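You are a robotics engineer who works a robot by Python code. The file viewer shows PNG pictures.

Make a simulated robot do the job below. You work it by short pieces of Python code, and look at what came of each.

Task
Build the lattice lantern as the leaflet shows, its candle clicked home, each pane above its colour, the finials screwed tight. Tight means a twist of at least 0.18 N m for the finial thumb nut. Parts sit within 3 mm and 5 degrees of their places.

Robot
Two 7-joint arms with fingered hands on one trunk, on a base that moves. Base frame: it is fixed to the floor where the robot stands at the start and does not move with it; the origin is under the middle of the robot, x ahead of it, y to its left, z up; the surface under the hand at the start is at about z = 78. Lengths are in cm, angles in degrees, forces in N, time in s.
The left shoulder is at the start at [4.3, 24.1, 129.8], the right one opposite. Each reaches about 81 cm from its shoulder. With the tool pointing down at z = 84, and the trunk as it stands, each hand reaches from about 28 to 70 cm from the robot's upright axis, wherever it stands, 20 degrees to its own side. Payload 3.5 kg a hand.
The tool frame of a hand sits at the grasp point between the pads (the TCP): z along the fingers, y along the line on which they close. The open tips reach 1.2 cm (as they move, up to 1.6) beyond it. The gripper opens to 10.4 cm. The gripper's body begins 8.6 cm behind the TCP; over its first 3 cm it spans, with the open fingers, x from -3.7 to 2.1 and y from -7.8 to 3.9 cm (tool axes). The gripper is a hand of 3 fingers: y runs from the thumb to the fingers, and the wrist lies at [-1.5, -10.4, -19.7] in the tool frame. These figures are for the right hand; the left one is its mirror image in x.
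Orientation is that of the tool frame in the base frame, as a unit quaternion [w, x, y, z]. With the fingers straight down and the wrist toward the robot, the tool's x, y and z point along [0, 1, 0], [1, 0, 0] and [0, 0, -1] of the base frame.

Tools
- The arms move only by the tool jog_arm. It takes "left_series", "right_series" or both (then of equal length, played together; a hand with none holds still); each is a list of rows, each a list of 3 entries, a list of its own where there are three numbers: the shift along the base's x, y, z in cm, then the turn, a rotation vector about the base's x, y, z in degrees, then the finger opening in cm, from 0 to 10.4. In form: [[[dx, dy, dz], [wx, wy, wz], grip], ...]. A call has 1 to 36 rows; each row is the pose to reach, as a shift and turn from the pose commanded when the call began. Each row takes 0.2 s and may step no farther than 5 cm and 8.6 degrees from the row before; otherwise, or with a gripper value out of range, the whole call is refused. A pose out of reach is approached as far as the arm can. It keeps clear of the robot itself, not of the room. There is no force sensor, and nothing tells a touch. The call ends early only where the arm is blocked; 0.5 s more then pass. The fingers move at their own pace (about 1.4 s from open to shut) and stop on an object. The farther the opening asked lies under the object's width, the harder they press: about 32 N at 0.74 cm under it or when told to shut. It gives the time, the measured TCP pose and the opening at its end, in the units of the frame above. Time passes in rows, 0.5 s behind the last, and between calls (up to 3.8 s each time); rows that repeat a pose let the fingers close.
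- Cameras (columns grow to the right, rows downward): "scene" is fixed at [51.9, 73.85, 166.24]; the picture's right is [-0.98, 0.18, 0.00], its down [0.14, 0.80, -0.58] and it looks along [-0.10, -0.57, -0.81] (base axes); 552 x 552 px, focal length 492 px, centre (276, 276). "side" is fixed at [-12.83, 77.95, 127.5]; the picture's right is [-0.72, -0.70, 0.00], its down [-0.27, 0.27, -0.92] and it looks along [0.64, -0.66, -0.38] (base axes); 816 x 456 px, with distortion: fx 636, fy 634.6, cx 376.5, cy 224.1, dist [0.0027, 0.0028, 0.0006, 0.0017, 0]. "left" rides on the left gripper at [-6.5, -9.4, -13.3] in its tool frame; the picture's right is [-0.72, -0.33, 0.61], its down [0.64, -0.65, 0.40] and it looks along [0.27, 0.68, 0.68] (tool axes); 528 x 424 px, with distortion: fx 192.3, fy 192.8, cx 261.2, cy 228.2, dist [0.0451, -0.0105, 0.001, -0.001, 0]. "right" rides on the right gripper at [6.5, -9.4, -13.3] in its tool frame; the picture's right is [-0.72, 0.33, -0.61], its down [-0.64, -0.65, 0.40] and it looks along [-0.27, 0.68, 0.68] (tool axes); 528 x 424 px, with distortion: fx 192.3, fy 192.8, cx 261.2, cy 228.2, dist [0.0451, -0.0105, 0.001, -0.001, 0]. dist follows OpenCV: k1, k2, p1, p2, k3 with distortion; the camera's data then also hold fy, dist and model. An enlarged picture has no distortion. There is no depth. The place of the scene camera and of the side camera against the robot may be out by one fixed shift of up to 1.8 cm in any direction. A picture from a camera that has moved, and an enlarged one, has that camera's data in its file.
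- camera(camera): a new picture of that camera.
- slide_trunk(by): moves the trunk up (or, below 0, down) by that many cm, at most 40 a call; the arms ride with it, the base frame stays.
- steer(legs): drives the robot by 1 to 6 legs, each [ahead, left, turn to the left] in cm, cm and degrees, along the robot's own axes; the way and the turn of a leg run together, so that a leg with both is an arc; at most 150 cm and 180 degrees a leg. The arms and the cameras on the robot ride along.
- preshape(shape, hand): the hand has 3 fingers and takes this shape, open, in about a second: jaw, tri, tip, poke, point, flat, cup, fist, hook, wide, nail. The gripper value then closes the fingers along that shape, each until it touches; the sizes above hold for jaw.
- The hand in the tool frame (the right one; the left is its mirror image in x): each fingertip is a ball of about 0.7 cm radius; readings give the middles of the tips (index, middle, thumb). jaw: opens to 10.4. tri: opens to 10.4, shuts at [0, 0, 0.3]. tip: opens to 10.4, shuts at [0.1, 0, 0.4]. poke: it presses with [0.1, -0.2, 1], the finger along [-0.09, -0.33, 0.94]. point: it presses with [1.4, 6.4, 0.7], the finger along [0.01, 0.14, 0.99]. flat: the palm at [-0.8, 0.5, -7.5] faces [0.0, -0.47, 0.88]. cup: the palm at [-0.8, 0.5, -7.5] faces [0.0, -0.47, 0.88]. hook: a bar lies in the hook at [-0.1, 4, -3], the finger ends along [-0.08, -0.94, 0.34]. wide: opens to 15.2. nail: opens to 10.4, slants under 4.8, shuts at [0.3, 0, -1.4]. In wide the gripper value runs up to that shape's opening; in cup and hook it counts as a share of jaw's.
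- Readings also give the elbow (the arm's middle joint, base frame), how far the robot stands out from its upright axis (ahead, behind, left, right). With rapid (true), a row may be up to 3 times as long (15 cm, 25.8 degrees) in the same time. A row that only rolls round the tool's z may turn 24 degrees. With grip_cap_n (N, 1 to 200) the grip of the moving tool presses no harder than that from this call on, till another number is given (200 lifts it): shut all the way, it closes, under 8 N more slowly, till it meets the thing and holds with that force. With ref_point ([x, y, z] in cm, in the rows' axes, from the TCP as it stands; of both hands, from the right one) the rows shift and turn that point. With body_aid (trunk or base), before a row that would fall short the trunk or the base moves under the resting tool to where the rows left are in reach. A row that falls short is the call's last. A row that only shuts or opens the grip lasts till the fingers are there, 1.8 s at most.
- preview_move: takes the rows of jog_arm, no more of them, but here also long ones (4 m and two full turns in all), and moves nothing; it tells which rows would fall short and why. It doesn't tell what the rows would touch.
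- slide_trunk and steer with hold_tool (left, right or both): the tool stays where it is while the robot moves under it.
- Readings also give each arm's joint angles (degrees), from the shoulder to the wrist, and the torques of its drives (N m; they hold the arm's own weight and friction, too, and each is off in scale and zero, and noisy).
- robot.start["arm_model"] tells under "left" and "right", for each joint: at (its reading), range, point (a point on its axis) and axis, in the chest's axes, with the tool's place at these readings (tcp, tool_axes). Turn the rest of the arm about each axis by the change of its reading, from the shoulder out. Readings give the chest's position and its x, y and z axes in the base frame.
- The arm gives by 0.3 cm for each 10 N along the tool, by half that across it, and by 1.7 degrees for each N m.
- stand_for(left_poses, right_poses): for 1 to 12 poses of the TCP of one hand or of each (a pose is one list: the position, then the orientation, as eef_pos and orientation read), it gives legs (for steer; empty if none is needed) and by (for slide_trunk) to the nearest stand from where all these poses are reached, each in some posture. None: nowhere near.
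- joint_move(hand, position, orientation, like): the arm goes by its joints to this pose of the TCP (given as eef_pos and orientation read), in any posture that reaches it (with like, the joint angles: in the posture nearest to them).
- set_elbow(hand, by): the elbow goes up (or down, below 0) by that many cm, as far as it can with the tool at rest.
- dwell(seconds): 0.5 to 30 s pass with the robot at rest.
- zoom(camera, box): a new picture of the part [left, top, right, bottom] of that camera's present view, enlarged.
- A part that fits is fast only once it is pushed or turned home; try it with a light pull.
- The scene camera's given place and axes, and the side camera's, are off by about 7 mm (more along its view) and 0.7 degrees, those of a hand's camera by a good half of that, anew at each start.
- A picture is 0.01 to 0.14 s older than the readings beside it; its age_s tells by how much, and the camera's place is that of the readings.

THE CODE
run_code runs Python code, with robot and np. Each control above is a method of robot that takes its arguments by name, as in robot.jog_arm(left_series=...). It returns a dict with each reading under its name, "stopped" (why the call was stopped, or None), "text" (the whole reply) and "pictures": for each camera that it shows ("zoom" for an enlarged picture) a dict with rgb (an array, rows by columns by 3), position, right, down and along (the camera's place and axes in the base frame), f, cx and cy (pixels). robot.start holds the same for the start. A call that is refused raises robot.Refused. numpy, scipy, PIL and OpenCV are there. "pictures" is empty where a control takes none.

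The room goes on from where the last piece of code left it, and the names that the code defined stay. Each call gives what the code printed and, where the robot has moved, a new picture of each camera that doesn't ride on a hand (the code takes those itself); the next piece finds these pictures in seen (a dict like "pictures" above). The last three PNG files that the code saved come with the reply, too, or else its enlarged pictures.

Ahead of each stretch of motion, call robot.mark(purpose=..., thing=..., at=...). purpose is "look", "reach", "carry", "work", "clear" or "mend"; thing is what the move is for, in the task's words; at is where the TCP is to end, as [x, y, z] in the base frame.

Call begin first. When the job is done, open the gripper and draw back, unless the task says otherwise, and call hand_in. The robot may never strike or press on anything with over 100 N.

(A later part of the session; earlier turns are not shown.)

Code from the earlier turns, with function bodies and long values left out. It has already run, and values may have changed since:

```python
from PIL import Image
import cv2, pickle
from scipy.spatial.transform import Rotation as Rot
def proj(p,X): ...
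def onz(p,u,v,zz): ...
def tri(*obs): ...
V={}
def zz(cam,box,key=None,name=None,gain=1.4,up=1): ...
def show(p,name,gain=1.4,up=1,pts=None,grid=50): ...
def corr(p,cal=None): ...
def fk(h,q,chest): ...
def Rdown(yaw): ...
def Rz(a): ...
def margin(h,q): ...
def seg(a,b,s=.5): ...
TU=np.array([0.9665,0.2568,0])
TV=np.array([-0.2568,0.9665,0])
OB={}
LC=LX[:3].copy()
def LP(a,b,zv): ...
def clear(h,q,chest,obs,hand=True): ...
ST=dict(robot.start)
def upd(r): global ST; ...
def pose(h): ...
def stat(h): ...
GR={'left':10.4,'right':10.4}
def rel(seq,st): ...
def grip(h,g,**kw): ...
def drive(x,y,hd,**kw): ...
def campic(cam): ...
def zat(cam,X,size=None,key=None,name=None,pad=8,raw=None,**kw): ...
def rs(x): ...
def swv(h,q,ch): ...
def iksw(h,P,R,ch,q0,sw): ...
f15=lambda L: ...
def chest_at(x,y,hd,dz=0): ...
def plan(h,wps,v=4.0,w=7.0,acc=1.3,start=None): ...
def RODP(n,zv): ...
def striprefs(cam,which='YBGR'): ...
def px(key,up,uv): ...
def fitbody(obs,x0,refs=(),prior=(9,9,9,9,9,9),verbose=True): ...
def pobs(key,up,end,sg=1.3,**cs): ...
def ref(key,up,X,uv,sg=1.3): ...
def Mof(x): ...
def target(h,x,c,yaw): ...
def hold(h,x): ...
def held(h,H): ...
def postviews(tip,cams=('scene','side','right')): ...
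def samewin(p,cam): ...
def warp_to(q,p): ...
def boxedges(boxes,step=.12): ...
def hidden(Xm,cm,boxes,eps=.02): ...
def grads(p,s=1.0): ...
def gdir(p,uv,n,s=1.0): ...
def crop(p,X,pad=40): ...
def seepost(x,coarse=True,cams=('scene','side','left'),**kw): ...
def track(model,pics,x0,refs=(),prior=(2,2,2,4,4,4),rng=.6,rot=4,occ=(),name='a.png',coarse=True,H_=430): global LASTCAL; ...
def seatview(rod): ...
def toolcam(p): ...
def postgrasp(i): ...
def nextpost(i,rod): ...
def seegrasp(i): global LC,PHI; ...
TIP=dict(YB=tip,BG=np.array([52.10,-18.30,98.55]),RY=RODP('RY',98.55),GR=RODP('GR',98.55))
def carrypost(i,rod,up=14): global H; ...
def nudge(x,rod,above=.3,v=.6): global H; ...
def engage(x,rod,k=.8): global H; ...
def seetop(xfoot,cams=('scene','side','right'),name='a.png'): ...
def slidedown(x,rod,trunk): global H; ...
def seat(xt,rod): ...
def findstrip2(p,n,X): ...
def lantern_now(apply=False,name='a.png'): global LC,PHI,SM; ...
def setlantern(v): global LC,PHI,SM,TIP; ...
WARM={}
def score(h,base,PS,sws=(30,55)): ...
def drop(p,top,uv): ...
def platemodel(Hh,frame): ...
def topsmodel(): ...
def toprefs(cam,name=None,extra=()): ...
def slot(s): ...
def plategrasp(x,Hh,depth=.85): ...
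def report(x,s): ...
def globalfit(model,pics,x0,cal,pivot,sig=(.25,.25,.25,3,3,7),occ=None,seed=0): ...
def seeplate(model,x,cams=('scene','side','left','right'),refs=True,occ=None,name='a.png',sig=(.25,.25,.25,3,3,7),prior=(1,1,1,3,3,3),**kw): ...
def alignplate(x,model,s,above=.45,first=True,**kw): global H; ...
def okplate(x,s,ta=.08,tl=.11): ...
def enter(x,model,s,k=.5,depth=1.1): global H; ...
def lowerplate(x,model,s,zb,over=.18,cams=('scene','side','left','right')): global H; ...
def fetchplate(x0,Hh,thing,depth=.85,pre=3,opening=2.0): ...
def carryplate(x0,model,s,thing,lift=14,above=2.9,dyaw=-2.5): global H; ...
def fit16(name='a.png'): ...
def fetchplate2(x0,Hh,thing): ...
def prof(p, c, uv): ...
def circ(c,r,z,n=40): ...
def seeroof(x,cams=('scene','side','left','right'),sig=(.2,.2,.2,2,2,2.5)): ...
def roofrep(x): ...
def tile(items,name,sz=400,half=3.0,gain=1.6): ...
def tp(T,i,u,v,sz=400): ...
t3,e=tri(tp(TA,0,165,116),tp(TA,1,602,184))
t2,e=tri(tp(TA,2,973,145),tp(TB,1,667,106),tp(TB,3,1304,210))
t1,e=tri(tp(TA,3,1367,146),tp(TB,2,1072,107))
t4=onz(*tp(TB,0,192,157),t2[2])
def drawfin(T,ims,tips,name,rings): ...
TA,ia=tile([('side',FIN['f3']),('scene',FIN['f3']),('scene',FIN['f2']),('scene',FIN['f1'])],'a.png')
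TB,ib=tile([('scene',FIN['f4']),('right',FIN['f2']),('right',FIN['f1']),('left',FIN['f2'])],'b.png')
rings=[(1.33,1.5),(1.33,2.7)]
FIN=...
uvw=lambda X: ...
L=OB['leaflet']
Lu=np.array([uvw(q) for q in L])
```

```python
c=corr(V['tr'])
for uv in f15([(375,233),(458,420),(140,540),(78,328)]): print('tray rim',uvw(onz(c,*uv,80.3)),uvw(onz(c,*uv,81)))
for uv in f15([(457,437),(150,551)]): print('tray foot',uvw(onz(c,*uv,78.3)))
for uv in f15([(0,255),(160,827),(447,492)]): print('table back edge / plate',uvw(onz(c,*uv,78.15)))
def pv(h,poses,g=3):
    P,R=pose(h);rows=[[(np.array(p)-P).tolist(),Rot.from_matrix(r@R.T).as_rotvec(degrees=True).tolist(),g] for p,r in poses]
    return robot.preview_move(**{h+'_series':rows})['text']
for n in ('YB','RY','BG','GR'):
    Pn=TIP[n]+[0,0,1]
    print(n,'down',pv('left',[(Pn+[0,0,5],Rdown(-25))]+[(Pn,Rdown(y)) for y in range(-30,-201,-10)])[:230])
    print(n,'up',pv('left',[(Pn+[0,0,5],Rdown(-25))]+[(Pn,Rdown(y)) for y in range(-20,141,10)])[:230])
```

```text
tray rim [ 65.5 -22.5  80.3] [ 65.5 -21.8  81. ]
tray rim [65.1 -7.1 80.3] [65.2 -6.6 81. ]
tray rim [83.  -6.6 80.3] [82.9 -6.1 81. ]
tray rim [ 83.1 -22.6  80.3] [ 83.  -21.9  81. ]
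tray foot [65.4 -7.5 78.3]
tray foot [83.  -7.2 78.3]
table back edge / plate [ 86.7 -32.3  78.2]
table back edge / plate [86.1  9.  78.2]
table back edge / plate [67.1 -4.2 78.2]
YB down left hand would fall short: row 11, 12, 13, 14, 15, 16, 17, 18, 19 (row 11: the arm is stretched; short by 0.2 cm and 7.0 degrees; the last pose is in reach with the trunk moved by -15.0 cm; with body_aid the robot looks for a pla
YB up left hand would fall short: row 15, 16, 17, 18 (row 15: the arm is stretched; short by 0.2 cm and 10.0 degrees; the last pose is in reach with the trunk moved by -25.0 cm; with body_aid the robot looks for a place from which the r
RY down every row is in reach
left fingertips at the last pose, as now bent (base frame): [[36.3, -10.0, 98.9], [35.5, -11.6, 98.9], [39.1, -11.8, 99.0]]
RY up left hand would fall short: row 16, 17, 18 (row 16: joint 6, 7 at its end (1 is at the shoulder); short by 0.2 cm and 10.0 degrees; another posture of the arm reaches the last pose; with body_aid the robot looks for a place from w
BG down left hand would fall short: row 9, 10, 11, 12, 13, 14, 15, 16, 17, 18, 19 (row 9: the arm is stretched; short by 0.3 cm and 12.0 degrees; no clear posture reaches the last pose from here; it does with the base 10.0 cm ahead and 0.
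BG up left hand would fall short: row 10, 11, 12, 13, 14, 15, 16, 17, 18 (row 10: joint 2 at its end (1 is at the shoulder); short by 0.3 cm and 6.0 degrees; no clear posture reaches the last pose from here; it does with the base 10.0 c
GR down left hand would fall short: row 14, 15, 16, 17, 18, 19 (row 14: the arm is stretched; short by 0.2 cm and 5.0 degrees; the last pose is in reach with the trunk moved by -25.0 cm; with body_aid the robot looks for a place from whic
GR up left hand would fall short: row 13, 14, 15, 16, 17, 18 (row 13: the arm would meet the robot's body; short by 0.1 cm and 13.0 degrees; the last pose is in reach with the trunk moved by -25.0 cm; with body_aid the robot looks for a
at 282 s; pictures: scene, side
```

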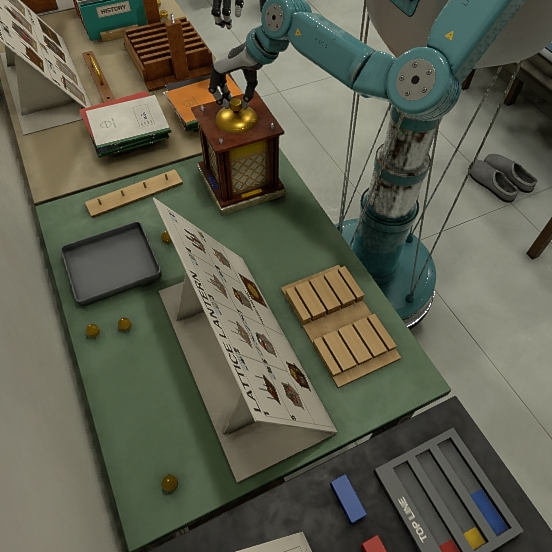

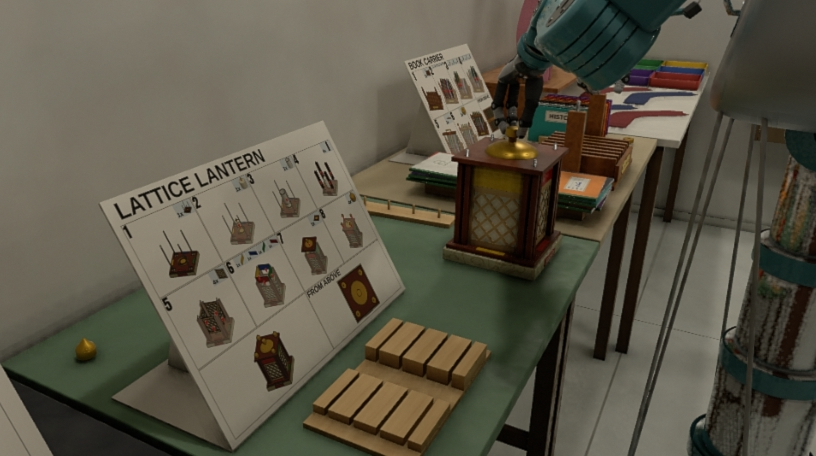

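```python
W=lambda u,v,z=0:np.array([u*TU[0]+v*TV[0],u*TU[1]+v*TV[1],z])
g=np.arange(-8,8.1,1.)
OB['lantern']=np.array([LP(a,b,0)*[1,1,0]+[0,0,z] for a in g for b in g for z in np.arange(80,97.6,2.5) if z>97 or max(abs(a),abs(b))>7.5]+[LP(a,b,0)*[1,1,0]+[0,0,z] for a,b in[(1,0),(-1,0),(0,1),(0,-1)] for z in(99.5,101.8)]+[TIP[n]*[1,1,0]+[0,0,100.6] for n in TIP])
print(np.array([uvw(q) for q in OB['wall'][::200]])[:,0])
import itertools,time
def evalpick(h,base,F,yaw,sws=(20,40,60),z=79.65,ob=('leaflet','leaflet2','lantern','wall')):
    ch=chest_at(*base);o=[]
    for sw in sws:
        key=(h,'pk',sw);q0=WARM.get(key,[40,20,-20,60,10,-30,10])
        q,e=iksw(h,np.array([F[0],F[1],z]),Rdown(yaw),ch,q0,sw if h=='left' else -sw)
        if e>.1 or abs(abs(swv(h,q,ch))-sw)>8: q,e=iksw(h,np.array([F[0],F[1],z]),Rdown(yaw),ch,[40,20,-20,60,10,-30,10],sw if h=='left' else -sw)
        if e>.1: return None
        WARM[key]=q;c=clear(h,q,ch,ob);k=min(c,key=c.get);o.append((c[k],k,round(margin(h,q)),round(q[3])))
    return o
t0=time.time();res=[]
for v in(-14,-7,0):
  for hd in(55,75,90):
    for dz in(-6,2):
      b=W(11,v);base=(b[0],b[1],hd,dz);row=[]
      for f in('f1','f2'):
        best=None
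        for yaw in(50,70,90):
            o=evalpick('right',base,FIN[f],yaw,sws=(20,50))
            if o and min(x[3] for x in o)>18:
                s=min(x[0] for x in o)
                if best is None or s>best[0]: best=(s,yaw,o)
        row.append(best)
      print(v,hd,dz,row)
print(time.time()-t0)
```

```text
[88. 88. 88. 88. 88. 88. 88. 88. 88. 88. 88. 88.]
-14 55 -6 [(2.5, 70, [(2.5, 'wall', 41, 43), (2.5, 'wall', 41, 43)]), (0.6, 90, [(0.6, 'lantern', 41, 55), (5.0, 'lantern', 53, 55)])]
-14 55 2 [None, (2.4, 70, [(2.4, 'leaflet', 34, 36), (2.4, 'leaflet', 34, 36)])]
-14 75 -6 [(2.5, 90, [(2.5, 'lantern', 45, 59), (2.6, 'wall', 57, 59)]), (-2.3, 90, [(-2.3, 'lantern', 42, 79), (3.2, 'lantern', 58, 79)])]
-14 75 2 [(2.5, 70, [(2.5, 'wall', 44, 46), (2.5, 'wall', 44, 46)]), (2.7, 90, [(2.7, 'lantern', 47, 57), (6.6, 'leaflet', 55, 57)])]
-14 90 -6 [(1.3, 90, [(1.3, 'lantern', 39, 68), (2.6, 'wall', 54, 68)]), (-3.5, 90, [(-3.5, 'lantern', 37, 86), (1.3, 'lantern', 50, 86)])]
-14 90 2 [(2.6, 90, [(2.6, 'wall', 41, 43), (2.6, 'wall', 41, 43)]), (0.8, 90, [(0.8, 'lantern', 46, 68), (5.8, 'lantern', 56, 68)])]
-7 55 -6 [(2.6, 90, [(2.6, 'wall', 35, 37), (2.6, 'wall', 35, 37)]), (-2.0, 90, [(-2.0, 'lantern', 45, 66), (3.0, 'lantern', 59, 66)])]
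-7 55 2 [(2.3, 50, [(2.3, 'wall', 30, 32), (2.3, 'wall', 30, 32)]), (4.5, 90, [(4.5, 'leaflet', 33, 35), (5.3, 'leaflet', 33, 35)])]
-7 75 -6 [(1.7, 90, [(1.7, 'lantern', 40, 64), (2.6, 'wall', 54, 64)]), (-4.0, 90, [(-4.0, 'lantern', 37, 84), (1.0, 'lantern', 54, 84)])]
-7 75 2 [(2.6, 90, [(2.6, 'wall', 32, 34), (2.6, 'wall', 32, 34)]), (1.4, 90, [(1.4, 'lantern', 47, 63), (5.3, 'lantern', 61, 63)])]
-7 90 -6 [(2.4, 90, [(2.4, 'lantern', 34, 69), (2.6, 'wall', 49, 69)]), (-1.3, 90, [(-1.3, 'lantern', 32, 88), (-0.7, 'lantern', 43, 88)])]
-7 90 2 [(2.6, 90, [(2.6, 'wall', 43, 45), (2.6, 'wall', 44, 46)]), (2.6, 90, [(2.6, 'lantern', 44, 70), (3.7, 'lantern', 49, 70)])]
0 55 -6 [(2.6, 90, [(2.6, 'wall', 43, 45), (2.6, 'wall', 43, 45)]), (-3.4, 90, [(-3.4, 'lantern', 40, 71), (1.0, 'lantern', 55, 71)])]
0 55 2 [(2.5, 70, [(2.5, 'wall', 23, 25), (2.5, 'wall', 23, 25)]), (3.5, 90, [(3.5, 'leaflet', 43, 45), (4.7, 'leaflet', 43, 45)])]
0 75 -6 [(2.6, 90, [(2.6, 'wall', 35, 64), (2.6, 'wall', 50, 64)]), (-1.0, 90, [(-0.7, 'lantern', 32, 84), (-1.0, 'lantern', 50, 84)])]
0 75 2 [(2.6, 90, [(2.6, 'wall', 34, 36), (2.6, 'wall', 34, 36)]), (2.4, 90, [(2.4, 'leaflet', 45, 65), (4.0, 'lantern', 60, 65)])]
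0 90 -6 [(1.0, 90, [(1.0, 'leaflet', 30, 65), (2.6, 'wall', 44, 65)]), (-1.3, 90, [(0.8, 'leaflet', 27, 85), (-1.3, 'lantern', 39, 85)])]
0 90 2 [(0.6, 90, [(0.6, 'leaflet', 40, 42), (2.6, 'wall', 40, 42)]), (0.6, 90, [(0.6, 'leaflet', 39, 68), (3.3, 'leaflet', 44, 68)])]
3.6881353855133057
at 282 s; pictures: none, as the robot has not moved
```

```python
L2=np.array([uvw(q) for q in OB['leaflet2']]);print(L2.min(0),L2.max(0))
for u,v in((11,8),(11,15),(6,22)):
  for hd in(-20,-35,-50,-65):
    for dz in(-4,3,9):
      b=W(u,v);base=(b[0],b[1],hd,dz);best=None
      for yaw in(-100,-80,-60,-40,-20):
            o=evalpick('left',base,FIN['f3'],yaw,sws=(20,50))
            if o and min(x[3] for x in o)>18:
                s=min(x[0] for x in o)
                if best is None or s>best[0]: best=(s,yaw,o)
      if best and best[0]>0: print(u,v,hd,dz,best)
```

```text
[48.1 51.5 76.5] [ 63.1  93.5 102.5]
6 22 -20 -4 (1.2, -40, [(1.2, 'leaflet', 47, 49), (2.0, 'leaflet2', 47, 49)])
6 22 -35 -4 (0.4, -60, [(0.4, 'leaflet', 36, 45), (2.2, 'leaflet', 43, 45)])
at 282 s; pictures: none, as the robot has not moved
```

```python
def evalp(h,base,P,R,sws=(20,50),ob=('leaflet','leaflet2','lantern','wall')):
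    ch=chest_at(*base);o=[]
    for sw in sws:
        key=(h,'pk',sw);q0=WARM.get(key,[40,20,-20,60,10,-30,10])
        q,e=iksw(h,P,R,ch,q0,sw if h=='left' else -sw)
        if e>.1 or abs(abs(swv(h,q,ch))-sw)>8: q,e=iksw(h,P,R,ch,[40,20,-20,60,10,-30,10],sw if h=='left' else -sw)
        if e>.1: return None
        WARM[key]=q;c=clear(h,q,ch,ob);k=min(c,key=c.get);o.append((c[k],k,round(margin(h,q)),round(q[3])))
    return o
P3=FIN['f3']*[1,1,0]+[0,0,79.65];out=[]
for u,v in((11,8),(11,15),(8,19),(5,24)):
  for hd in(-25,-40,-55,-70):
    for dz in(-4,2,7):
      b=W(u,v);base=(b[0],b[1],hd,dz)
      for yaw in(-130,-110,-90,-70,-50,-30):
        for lean in(0,):
            o=evalp('left',base,P3,Rdown(yaw)@Rot.from_euler('y',lean,degrees=True).as_matrix())
            if o and min(x[3] for x in o)>15: out.append((min(x[0] for x in o),u,v,hd,dz,yaw,lean,o))
out.sort(key=lambda a:-a[0])
for a in out[:14]: print(a)
print(len(out))
```

```text
(1.6, 5, 24, -25, -4, -50, 0, [(1.6, 'leaflet', 37, 41), (1.7, 'leaflet2', 39, 41)])
(0.7, 5, 24, -25, -4, -30, 0, [(0.7, 'leaflet', 27, 59), (2.1, 'leaflet', 26, 59)])
(0.6, 8, 19, -25, -4, -50, 0, [(0.6, 'leaflet', 37, 53), (2.0, 'leaflet2', 51, 53)])
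(0.5, 5, 24, -40, -4, -50, 0, [(0.5, 'leaflet', 37, 54), (2.1, 'leaflet2', 52, 54)])
(0.1, 5, 24, -25, 2, -30, 0, [(0.1, 'leaflet', 31, 33), (0.9, 'leaflet', 31, 33)])
(-0.0, 8, 19, -25, 2, -50, 0, [(-0.0, 'leaflet', 18, 20), (0.5, 'leaflet', 18, 20)])
(-0.0, 5, 24, -40, 2, -50, 0, [(-0.0, 'leaflet', 25, 27), (0.8, 'leaflet', 25, 27)])
(-0.2, 8, 19, -25, -4, -70, 0, [(-0.2, 'leaflet', 26, 28), (0.9, 'leaflet', 26, 28)])
(-0.2, 5, 24, -40, -4, -70, 0, [(-0.2, 'leaflet', 28, 30), (1.0, 'leaflet', 28, 30)])
(-0.4, 8, 19, -25, -4, -30, 0, [(-0.4, 'leaflet', 27, 68), (1.8, 'leaflet', 29, 68)])
(-0.5, 8, 19, -25, 2, -30, 0, [(-0.5, 'leaflet', 32, 49), (0.9, 'leaflet', 43, 49)])
(-0.5, 5, 24, -40, -4, -30, 0, [(-0.5, 'leaflet', 27, 68), (1.8, 'leaflet', 30, 68)])
(-0.6, 11, 15, -25, -4, -50, 0, [(-0.6, 'leaflet', 35, 62), (2.1, 'leaflet', 50, 62)])
(-0.6, 11, 15, -25, 2, -50, 0, [(-0.6, 'leaflet', 38, 40), (0.8, 'leaflet', 38, 40)])
74
at 282 s; pictures: none, as the robot has not moved
```

```python
out=[]
for u,v in((8,17.5),(6,20),(4,23),(2,27.5),(.4,35)):
  for hd in(-25,-35,-45,-55):
    for dz in(-10,-6,-2):
      b=W(u,v);base=(b[0],b[1],hd,dz)
      for yaw in(-70,-60,-50):
            o=evalp('left',base,P3,Rdown(yaw))
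            if o and min(x[3] for x in o)>22: out.append((min(x[0] for x in o),u,v,hd,dz,yaw,o))
out.sort(key=lambda a:-a[0])
for a in out[:12]: print(a)
def yawrange(h,base,P,y0,sw=35,step=15,mg=6):
    ch=chest_at(*base);s=1 if h=='left' else -1;q0=None
    for qq in([30,15,-20,90,10,-80,0],[20,30,0,90,50,-80,-50],[0,20,-30,90,-30,-30,50]):
        q,e=iksw(h,P,Rdown(y0),ch,qq,s*sw)
        if e<.1: q0=q;break
    if q0 is None: return None
    lim=[]
    for d in(1,-1):
        q=q0.copy();y=y0;why='-'
        for k in range(14):
            ok=False
            for sw2 in(sw,sw+25,sw-20):
                q2,e=iksw(h,P,Rdown(y+d*step),ch,q,s*sw2)
                pts=fk(h,q2,ch)[2];loc=(np.vstack([seg(pts[3],pts[5],3)])-[base[0],base[1],0])@Rz(base[2]);dd=np.sqrt((np.maximum(np.abs(loc[:,0]-2)-8,0))**2+(np.maximum(np.abs(loc[:,1])-11,0))**2).min()-9
                if e<.1 and margin(h,q2)>mg and q2[3]>22 and dd>0 and np.abs(q2-q).max()<50 and clear(h,q2,ch,['leaflet'])['leaflet']>3: ok=True;break
            if not ok: break
            q=q2;y+=d*step
        lim.append(y)
    return lim
for u,v,hd,dz in((11,-12,75,25),(11,-12,75,32),(11,-5,75,28),(11,-10,60,25),(11,-12,45,20),(11,-12,15,15),(3,-12,45,18)):
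    b=W(u,v);print('right',u,v,hd,dz,{n:yawrange('right',(b[0],b[1],hd,dz),TIP[n]+[0,0,1],hd+10) for n in TIP})
for u,v,hd,dz in((4,23,-35,5),(8,5,-35,12),(5,-5,-20,14),(-5,-19,2,14)):
    b=W(u,v);print('left',u,v,hd,dz,{n:yawrange('left',(b[0],b[1],hd,dz),TIP[n]+[0,0,1],hd-15) for n in TIP})
```

```text
(1.9, 0.4, 35, -45, -2, -50, [(1.9, 'leaflet', 24, 26), (2.2, 'leaflet2', 24, 26)])
(1.8, 2, 27.5, -25, -6, -50, [(1.8, 'leaflet', 25, 27), (2.2, 'leaflet2', 25, 27)])
(1.5, 2, 27.5, -35, -6, -50, [(1.6, 'leaflet', 42, 44), (1.5, 'leaflet2', 42, 44)])
(1.5, 0.4, 35, -55, -6, -60, [(1.5, 'leaflet', 36, 38), (1.8, 'leaflet2', 36, 38)])
(1.4, 2, 27.5, -25, -10, -60, [(2.2, 'leaflet', 29, 31), (1.4, 'leaflet2', 29, 31)])
(1.3, 4, 23, -25, -10, -60, [(1.5, 'leaflet', 34, 44), (1.3, 'leaflet2', 42, 44)])
(1.3, 4, 23, -25, -6, -50, [(1.3, 'leaflet', 40, 42), (1.9, 'leaflet2', 40, 42)])
(1.3, 2, 27.5, -35, -10, -70, [(1.3, 'leaflet', 30, 32), (2.1, 'leaflet2', 30, 32)])
(1.3, 2, 27.5, -35, -6, -60, [(1.3, 'leaflet', 28, 30), (2.3, 'leaflet', 28, 30)])
(1.3, 0.4, 35, -55, -10, -70, [(1.3, 'leaflet', 29, 38), (1.7, 'leaflet2', 36, 38)])
(1.3, 0.4, 35, -55, -2, -50, [(1.3, 'leaflet', 33, 35), (2.3, 'leaflet', 33, 35)])
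(1.2, 0.4, 35, -45, -6, -60, [(2.3, 'leaflet2', 31, 33), (1.2, 'leaflet2', 31, 33)])
right 11 -12 75 25 {'YB': [265, 85], 'BG': [205, 85], 'RY': [85, 85], 'GR': [85, 85]}
right 11 -12 75 32 {'YB': [250, 85], 'BG': [235, 85], 'RY': [85, 85], 'GR': [85, 85]}
right 11 -5 75 28 {'YB': [250, 85], 'BG': [175, 70], 'RY': None, 'GR': [85, 85]}
right 11 -10 60 25 {'YB': [265, -50], 'BG': [220, 70], 'RY': [70, 70], 'GR': None}
right 11 -12 45 20 {'YB': [235, -20], 'BG': [205, -50], 'RY': [70, 55], 'GR': [55, 55]}
right 11 -12 15 15 {'YB': [205, -20], 'BG': [190, -35], 'RY': [25, 25], 'GR': [190, 10]}
right 3 -12 45 18 {'YB': [205, -35], 'BG': [190, -50], 'RY': [220, 25], 'GR': [205, -50]}
left 4 23 -35 5 {'YB': [10, -110], 'BG': None, 'RY': [-5, -125], 'GR': None}
left 8 5 -35 12 {'YB': [10, -215], 'BG': [25, -125], 'RY': [-5, -215], 'GR': [10, -155]}
left 5 -5 -20 14 {'YB': [40, -215], 'BG': [40, -125], 'RY': [-5, -215], 'GR': [25, -155]}
left -5 -19 2 14 {'YB': [92, -103], 'BG': [32, -73], 'RY': [47, -193], 'GR': [62, -133]}
at 282 s; pictures: none, as the robot has not moved
```

```python
P4=FIN['f4']*[1,1,0]+[0,0,79.65]
for u,v,hd in((3,-12,45),(3,-8,45),(0,-8,40),(4,-5,35),(0,-15,45)):
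    b=W(u,v)
    for dz in(4,9):
        print(u,v,hd,dz,[(yaw,evalp('right',(b[0],b[1],hd,dz),P4,Rdown(yaw))) for yaw in(75,95)])
    print('   ',[(dz,yawrange('right',(b[0],b[1],hd,dz),TIP['GR']+[0,0,1],hd+10)) for dz in(9,15,20)])
stat('right');print(ST['robot x, y, heading'],[k for k in ST.keys()])
```

```text
3 -12 45 4 [(75, [(-1.2, 'lantern', 39, 64), (-0.5, 'lantern', 54, 64)]), (95, [(0.3, 'lantern', 42, 50), (1.6, 'lantern', 48, 50)])]
3 -12 45 9 [(75, [(1.2, 'lantern', 39, 42), (1.2, 'lantern', 40, 42)]), (95, None)]
    [(9, None), (15, [190, -35]), (20, [205, -50])]
3 -8 45 4 [(75, [(-1.2, 'lantern', 41, 65), (-0.6, 'lantern', 56, 65)]), (95, [(0.8, 'lantern', 44, 51), (1.4, 'lantern', 49, 51)])]
3 -8 45 9 [(75, [(1.2, 'lantern', 41, 43), (1.2, 'lantern', 41, 43)]), (95, None)]
    [(9, [145, 55]), (15, [175, -50]), (20, [190, -65])]
0 -8 40 4 [(75, [(0.3, 'lantern', 41, 46), (0.8, 'lantern', 44, 46)]), (95, None)]
0 -8 40 9 [(75, None), (95, None)]
    [(9, [155, 50]), (15, [170, -55]), (20, [200, -70])]
4 -5 35 4 [(75, [(-0.8, 'lantern', 40, 56), (0.1, 'lantern', 53, 56)]), (95, [(2.3, 'lantern', 35, 37), (2.6, 'lantern', 36, 38)])]
4 -5 35 9 [(75, [(1.2, 'lantern', 23, 25), (1.2, 'lantern', 23, 25)]), (95, None)]
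    [(9, [150, 45]), (15, [165, -60]), (20, [195, -75])]
0 -15 45 4 [(75, [(-0.6, 'lantern', 40, 51), (0.2, 'lantern', 49, 51)]), (95, [(2.6, 'lantern', 27, 29), (3.1, 'lantern', 27, 29)])]
0 -15 45 9 [(75, None), (95, None)]
    [(9, None), (15, [190, -35]), (20, [205, -50])]
right t 281.6 P [ 41.43 -41.4  105.05] yaw 54.47 ztilt [ 0.33 -0.1 ] w 3.97 elbow [12.84, -65.25, 125.68] 
   q [18.3, 48.7, -33.4, 106.4, 62.9, -57.2, -22.2] tau [10.73, 3.82, 3.37, 2.9, 0.16, 0.64, -0.04] 
   tips [[0.61, 2.62, 0.37], [-1.02, 2.68, 0.42], [-0.02, -2.77, 0.38]] chest [0.59, -19.97, 144.91] base [0.11, -19.95, 1.8]
[0.11, -19.95, 1.8] ['stopped', 'text', 'time', 'left_eef_pos', 'left_orientation', 'left_width', 'left_shape', 'left_fingertips', 'left_joint angles', 'left_joint torques', 'left_elbow', 'right_eef_pos', 'right_orientation', 'right_width', 'right_shape', 'right_fingertips', 'right_joint angles', 'right_joint torques', 'right_elbow', 'trunk travel left (down, up)', 'robot x, y, heading', 'stands out', 'chest position', 'chest axes', 'pictures', 'arm_model', "left joints allow a turn about the tool's z of", "right joints allow a turn about the tool's z of"]
at 282 s; pictures: none, as the robot has not moved
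```

```python
for u,v,hd in((11,-13,55),(11,-13,65),(11,-8,60),(10,-13,60)):
    b=W(u,v);print(u,v,hd)
    for f,dzs in(('f4',(8,12,16)),('f2',(-1,2,5)),('f1',(-7,-4,-1))):
        out=[]
        for dz in dzs:
            for yaw in(60,75,90,105,120):
                o=evalp('right',(b[0],b[1],hd,dz),FIN[f]*[1,1,0]+[0,0,79.65],Rdown(yaw),ob=('leaflet','lantern'))
                if o and min(x[3] for x in o)>24: out.append((min(x[0] for x in o),dz,yaw,o))
        out.sort(key=lambda a:-a[0]);print('  ',f,out[:2])
    print('   ',[(n,dz,yawrange('right',(b[0],b[1],hd,dz),TIP[n]+[0,0,1],hd+30)) for n in('YB','BG') for dz in(20,26)])
print(ST['stands out'],ST["right joints allow a turn about the tool's z of"])
```

```text
11 -13 55
   f4 [(6.9, 12, 120, [(6.9, 'lantern', 38, 40), (8.0, 'lantern', 38, 40)]), (4.2, 12, 105, [(4.2, 'lantern', 39, 51), (5.4, 'lantern', 49, 51)])]
   f2 [(4.9, -1, 90, [(4.9, 'lantern', 35, 37), (6.4, 'leaflet', 35, 37)]), (3.5, 2, 75, [(3.5, 'leaflet', 33, 35), (3.5, 'leaflet', 33, 35)])]
   f1 [(6.4, -7, 90, [(6.4, 'lantern', 24, 26), (7.7, 'lantern', 24, 26)]), (6.2, -4, 75, [(6.2, 'lantern', 28, 30), (7.7, 'leaflet', 28, 30)])]
    [('YB', 20, [235, -20]), ('YB', 26, [265, -50]), ('BG', 20, [205, -50]), ('BG', 26, [235, -80])]
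11 -13 65
   f4 [(5.8, 12, 120, [(5.8, 'lantern', 40, 52), (7.2, 'lantern', 50, 52)]), (5.4, 16, 105, [(5.4, 'lantern', 38, 40), (5.4, 'lantern', 38, 40)])]
   f2 [(5.2, -1, 105, [(5.2, 'lantern', 42, 44), (7.6, 'leaflet', 42, 44)]), (4.8, 2, 90, [(4.8, 'lantern', 43, 45), (6.5, 'leaflet', 43, 45)])]
   f1 [(6.4, -7, 105, [(6.4, 'lantern', 31, 33), (7.9, 'lantern', 31, 33)]), (6.0, -4, 90, [(6.0, 'lantern', 37, 39), (8.3, 'lantern', 37, 39)])]
    [('YB', 20, [230, 35]), ('YB', 26, [275, 35]), ('BG', 20, [185, 80]), ('BG', 26, [260, 80])]
11 -8 60
   f4 [(6.9, 12, 120, [(6.9, 'lantern', 40, 47), (7.4, 'lantern', 45, 47)]), (5.4, 16, 105, [(5.4, 'lantern', 30, 32), (5.4, 'lantern', 30, 32)])]
   f2 [(4.8, -1, 105, [(4.8, 'lantern', 41, 43), (6.8, 'leaflet', 41, 43)]), (4.4, 2, 90, [(4.4, 'lantern', 42, 44), (6.0, 'leaflet', 42, 44)])]
   f1 [(6.7, -7, 105, [(6.7, 'lantern', 28, 30), (7.7, 'lantern', 28, 30)]), (5.9, -4, 90, [(5.9, 'lantern', 35, 37), (7.7, 'lantern', 35, 37)])]
    [('YB', 20, [225, -30]), ('YB', 26, [255, -60]), ('BG', 20, [180, 60]), ('BG', 26, [240, 60])]
10 -13 60
   f4 [(6.7, 12, 120, [(6.7, 'lantern', 40, 42), (7.8, 'lantern', 40, 42)]), (5.4, 16, 105, [(5.4, 'lantern', 24, 26), (5.4, 'lantern', 24, 26)])]
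   f2 [(3.5, -1, 90, [(3.5, 'lantern', 41, 43), (6.6, 'leaflet', 41, 43)]), (3.5, 2, 75, [(3.5, 'leaflet', 40, 42), (3.5, 'leaflet', 40, 42)])]
   f1 [(5.1, -1, 60, [(5.1, 'leaflet', 33, 35), (5.2, 'leaflet', 33, 35)]), (4.9, -7, 90, [(4.9, 'lantern', 32, 34), (6.9, 'lantern', 32, 34)])]
    [('YB', 20, [225, -30]), ('YB', 26, [270, -45]), ('BG', 20, [195, 45]), ('BG', 26, [255, 30])]
[50.1, 24.0, 39.0, 53.5] [130.0, -170.0]
at 282 s; pictures: none, as the robot has not moved
```

```python
def go2(wl,wr,v=4.0,w=7.0,**kw):
    sl,stl=plan('left',wl,v,w);sr,str_=plan('right',wr,v,w);n=max(len(sl),len(sr))
    sl+=[sl[-1]]*(n-len(sl));sr+=[sr[-1]]*(n-len(sr))
    a=dict(left_series=rel(sl,stl),right_series=rel(sr,str_));t=robot.preview_move(**a)['text']
    if not t.startswith('every row'): print(t);raise RuntimeError('out of reach')
    r=upd(robot.jog_arm(**a,**kw));GR['left']=sl[-1][2];GR['right']=sr[-1][2];print('rows',n,r.get('stopped'));return r
def RF(a,l,z,base=None):
    x0,y0,h0=base or ST['robot x, y, heading'];return np.array([x0,y0,z])+Rz(h0)@[a,l,0]
R2=(*W(11,-13)[:2],56)
d=Rz(-56)@(FIN['f4']-[R2[0],R2[1],0]);print(d)
P,R=pose('left')
robot.mark(purpose='clear',thing='roof',at=RF(26,29,99).tolist())
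grip('left',4.2)
Pr=RF(d[0]-1.5,d[1]-2.5,108)
go2([dict(P=P+[0,0,5.5],r=2.5),dict(P=RF(33,17,106),r=6),dict(P=RF(26,29,99))],[dict(P=Pr,R=Rdown(110-56+1.8),g=4.0)])
stat('left');stat('right')
# chest size from the side view
c=corr(campic('side'));b=ST['robot x, y, heading']
for uv in[(722,118),(712,95),(735,30),(790,128)]: print(prof(c,np.array([b[0],b[1],0]),uv))
lantern_now(name='a.png')
```

```text
[ 35.56 -35.52  78.2 ]
rows 13 None
left t 286.0 P [25.02  9.95 99.09] yaw -23.93 ztilt [ 1.05 -0.14] w 4.07 elbow [1.53, 33.03, 135.47] 
   q [-7.7, 75.6, -48.6, 124.9, -0.9, -30.4, 59.8] tau [2.72, 10.03, 2.6, 3.2, -0.28, 0.43, 0.03] 
   tips [[-0.54, 2.8, 0.39], [1.11, 2.85, 0.43], [0.01, -2.92, 0.37]] chest [0.62, -19.97, 144.93] base [0.11, -19.95, 1.8]
right t 286.0 P [ 35.48 -56.83 107.88] yaw 55.92 ztilt [0.18 0.19] w 4.0 elbow [5.85, -73.26, 137.83] 
   q [-9.8, 78.9, -14.2, 106.0, 102.4, -42.0, -52.5] tau [7.5, 7.16, 3.9, 0.79, 0.23, 0.38, 0.04] 
   tips [[0.62, 2.76, 0.33], [-1.02, 2.68, 0.42], [-0.02, -2.77, 0.38]] chest [0.62, -19.97, 144.93] base [0.11, -19.95, 1.8]
(np.float64(13.21), np.float64(108.36))
(np.float64(14.96), np.float64(111.35))
(np.float64(13.86), np.float64(119.79))
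(np.float64(5.27), np.float64(107.83))
lantern [ 44.38 -15.28  13.88] moved [-0.  0. -0.] ['Y', 'B'] 0.02
at 286 s; pictures: scene, side, a.png
```

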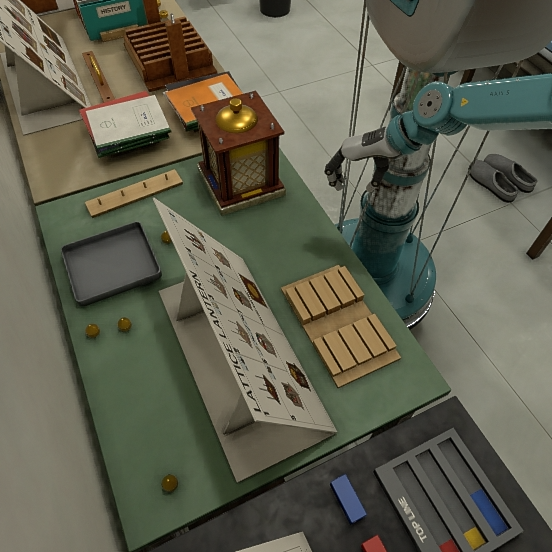

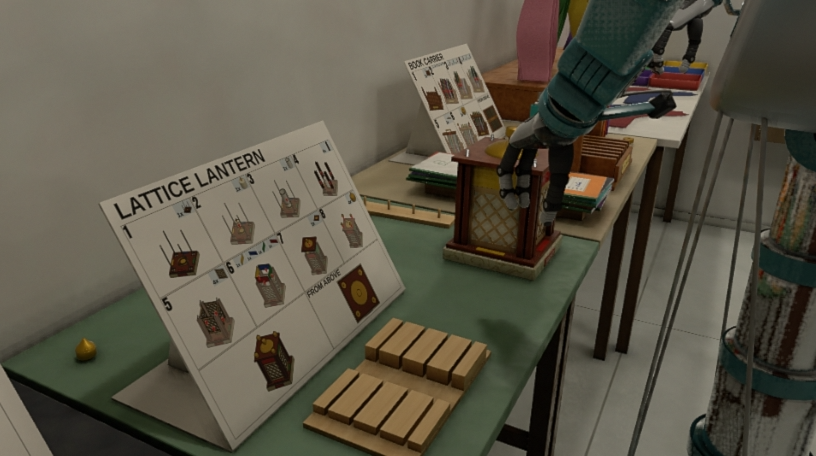

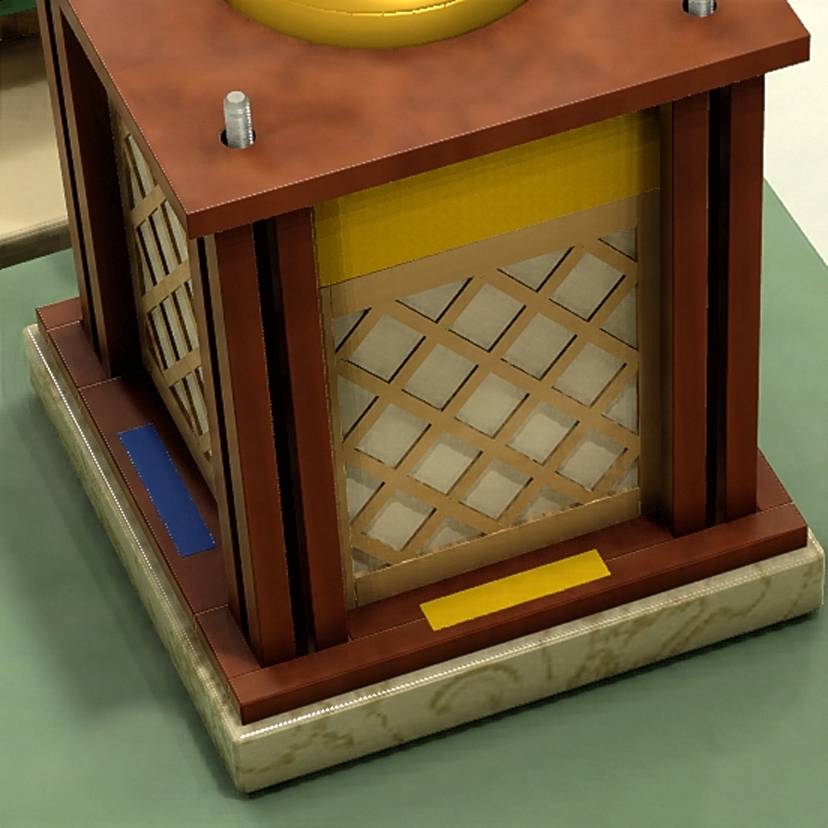

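```python
robot.mark(purpose='reach',thing='finial',at=[FIN['f4'][0],FIN['f4'][1],79.65])
r=drive(*R2);print(r.get('stopped'));stat('right');stat('left')
b=ST['robot x, y, heading'];print(uvw([b[0],b[1],0]))
show(campic('right'),'a.png',up=1.5)
```

```text
base [13.64, -9.66, 56.3]
None
right t 289.2 P [ 64.13  -2.46 107.95] yaw 110.39 ztilt [-0.15  0.21] w 4.0 elbow [60.31, -36.52, 138.25] 
   q [-9.8, 78.9, -14.1, 106.0, 102.4, -42.0, -52.5] tau [7.55, 6.77, 4.07, 0.72, 0.24, 0.38, 0.03] 
   tips [[0.62, 2.76, 0.33], [-1.02, 2.68, 0.42], [-0.02, -2.77, 0.38]] chest [13.75, -9.61, 144.97] base [13.64, -9.66, 56.3]
left t 289.2 P [ 3.76 27.74 99.02] yaw 30.66 ztilt [0.55 0.74] w 4.07 elbow [-28.55, 21.53, 135.14] 
   q [-7.4, 75.5, -48.7, 125.0, -0.6, -30.6, 59.6] tau [3.02, 9.51, 2.67, 3.26, -0.24, 0.42, 0.01] 
   tips [[-0.54, 2.8, 0.39], [1.11, 2.85, 0.43], [0.01, -2.92, 0.37]] chest [13.75, -9.61, 144.97] base [13.64, -9.66, 56.3]
[ 10.7 -12.8   0. ]
at 289 s; pictures: scene, side, a.png
```

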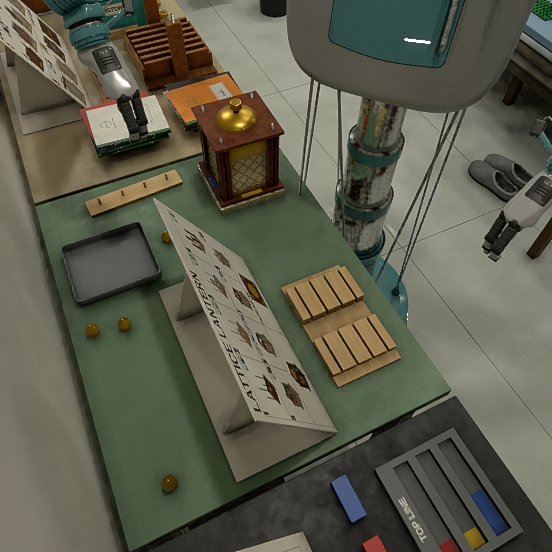

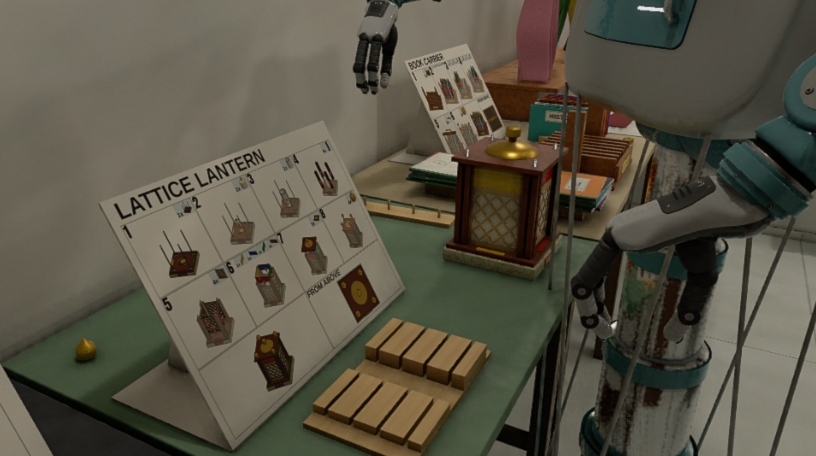

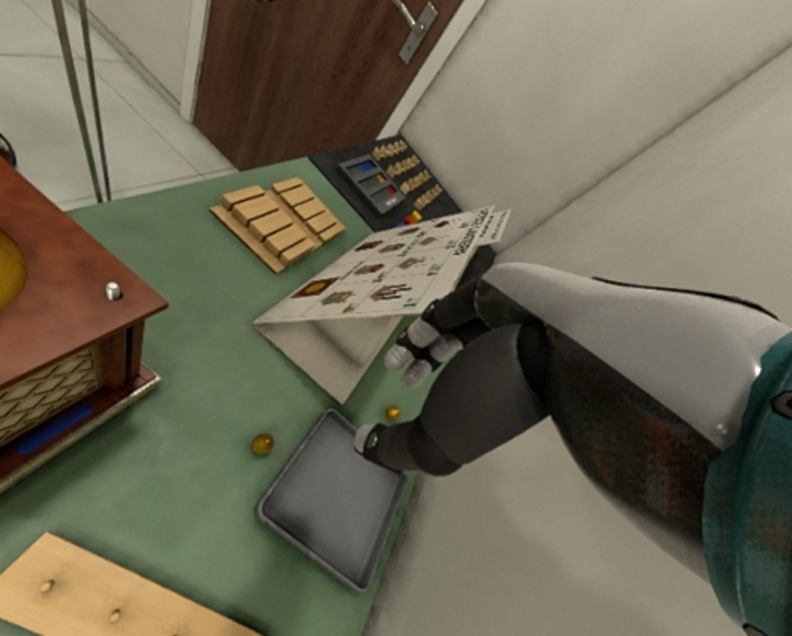

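```python
p1=zz('scene',[265,150,357,242],name='a.png',key='s1');p2=zz('side',[490,240,626,316],name='b.png',key='s2')
print(r['text'][:1500])
```

```text
time: 289.2
left_eef_pos: [3.76, 27.74, 99.02]
left_orientation: [0.001, 0.495, 0.869, 0.008]
left_width: 4.07
left_shape: jaw
left_fingertips: [[-0.54, 2.8, 0.39], [1.11, 2.85, 0.43], [0.01, -2.92, 0.37]]
left_joint angles: [-7.4, 75.5, -48.7, 125.0, -0.6, -30.6, 59.6]
left_joint torques: [3.02, 9.51, 2.67, 3.26, -0.24, 0.42, 0.01]
left_elbow: [-28.55, 21.53, 135.14]
right_eef_pos: [64.13, -2.46, 107.95]
right_orientation: [-0.001, -0.177, 0.984, 0.002]
right_width: 4.0
right_shape: jaw
right_fingertips: [[0.62, 2.76, 0.33], [-1.02, 2.68, 0.42], [-0.02, -2.77, 0.38]]
right_joint angles: [-9.8, 78.9, -14.1, 106.0, 102.4, -42.0, -52.5]
right_joint torques: [7.55, 6.77, 4.07, 0.72, 0.24, 0.38, 0.03]
right_elbow: [60.31, -36.52, 138.25]
trunk travel left (down, up): [-54.4, 21.0]
robot x, y, heading: [13.64, -9.66, 56.3]
stands out: [39.5, 24.0, 59.9, 60.0]
chest position: [13.75, -9.61, 144.97]
chest axes: [[0.5533, 0.8329, -0.013], [-0.833, 0.5533, -0.0002], [0.007, 0.011, 0.9999]]
at 289 s; pictures: a.png, b.png
```

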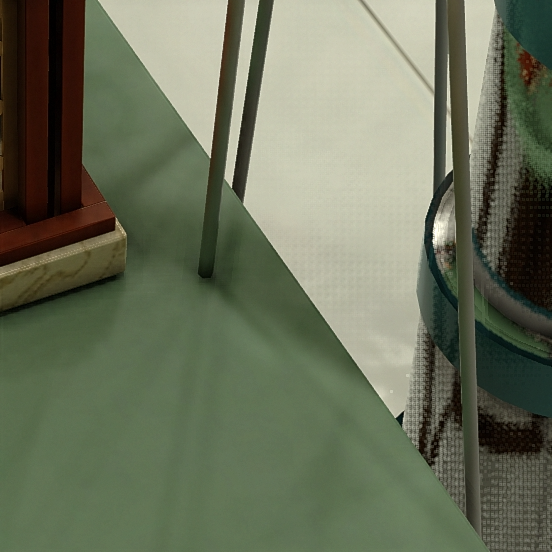

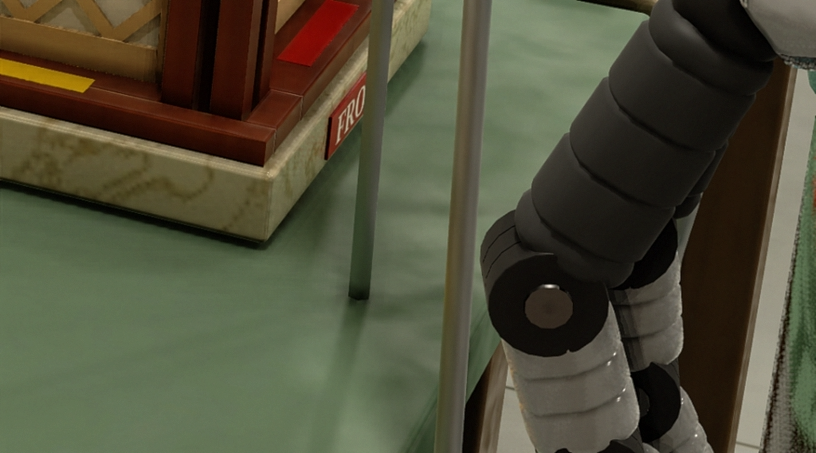

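```python
X1,e=tri((corr(V['s1']),206,275),(corr(V['s2']),358,297));b=np.array(ST['robot x, y, heading']);print(X1,e,uvw(X1),Rz(-b[2])@(X1-[b[0],b[1],0]))
c=corr(V['s1']);print('edge',[uvw(onz(c,*uv,78.15)) for uv in[(100,0),(240,198),(398,418)]])
sc=corr(campic('scene'));sd=corr(campic('side'))
X2,e=tri((sc,311,79),(sd,567,84));print(X2,e,Rz(-b[2])@(X2-[b[0],b[1],0]))
zz('scene',[270,40,500,320],name='a.png',key='s3',up=1.5);zz('side',[520,40,816,456],name='b.png',key='s4',up=1.5)
print(V['s3']['rgb'].shape,V['s4']['rgb'].shape)
```

```text
[30.96 -8.79 78.08] [0.0, 0.0] [ 27.7 -16.4  78.1] [ 10.34 -13.93  78.08]
edge [array([ 24.5, -33.1,  78.2]), array([ 24.5, -19.7,  78.2]), array([24.3, -6.4, 78.2])]
[ 30.85  -6.2  111.81] [0.26, 0.26] [ 12.42 -12.4  111.81]
(552, 552, 3) (453, 816, 3)
at 289 s; pictures: a.png, b.png
```

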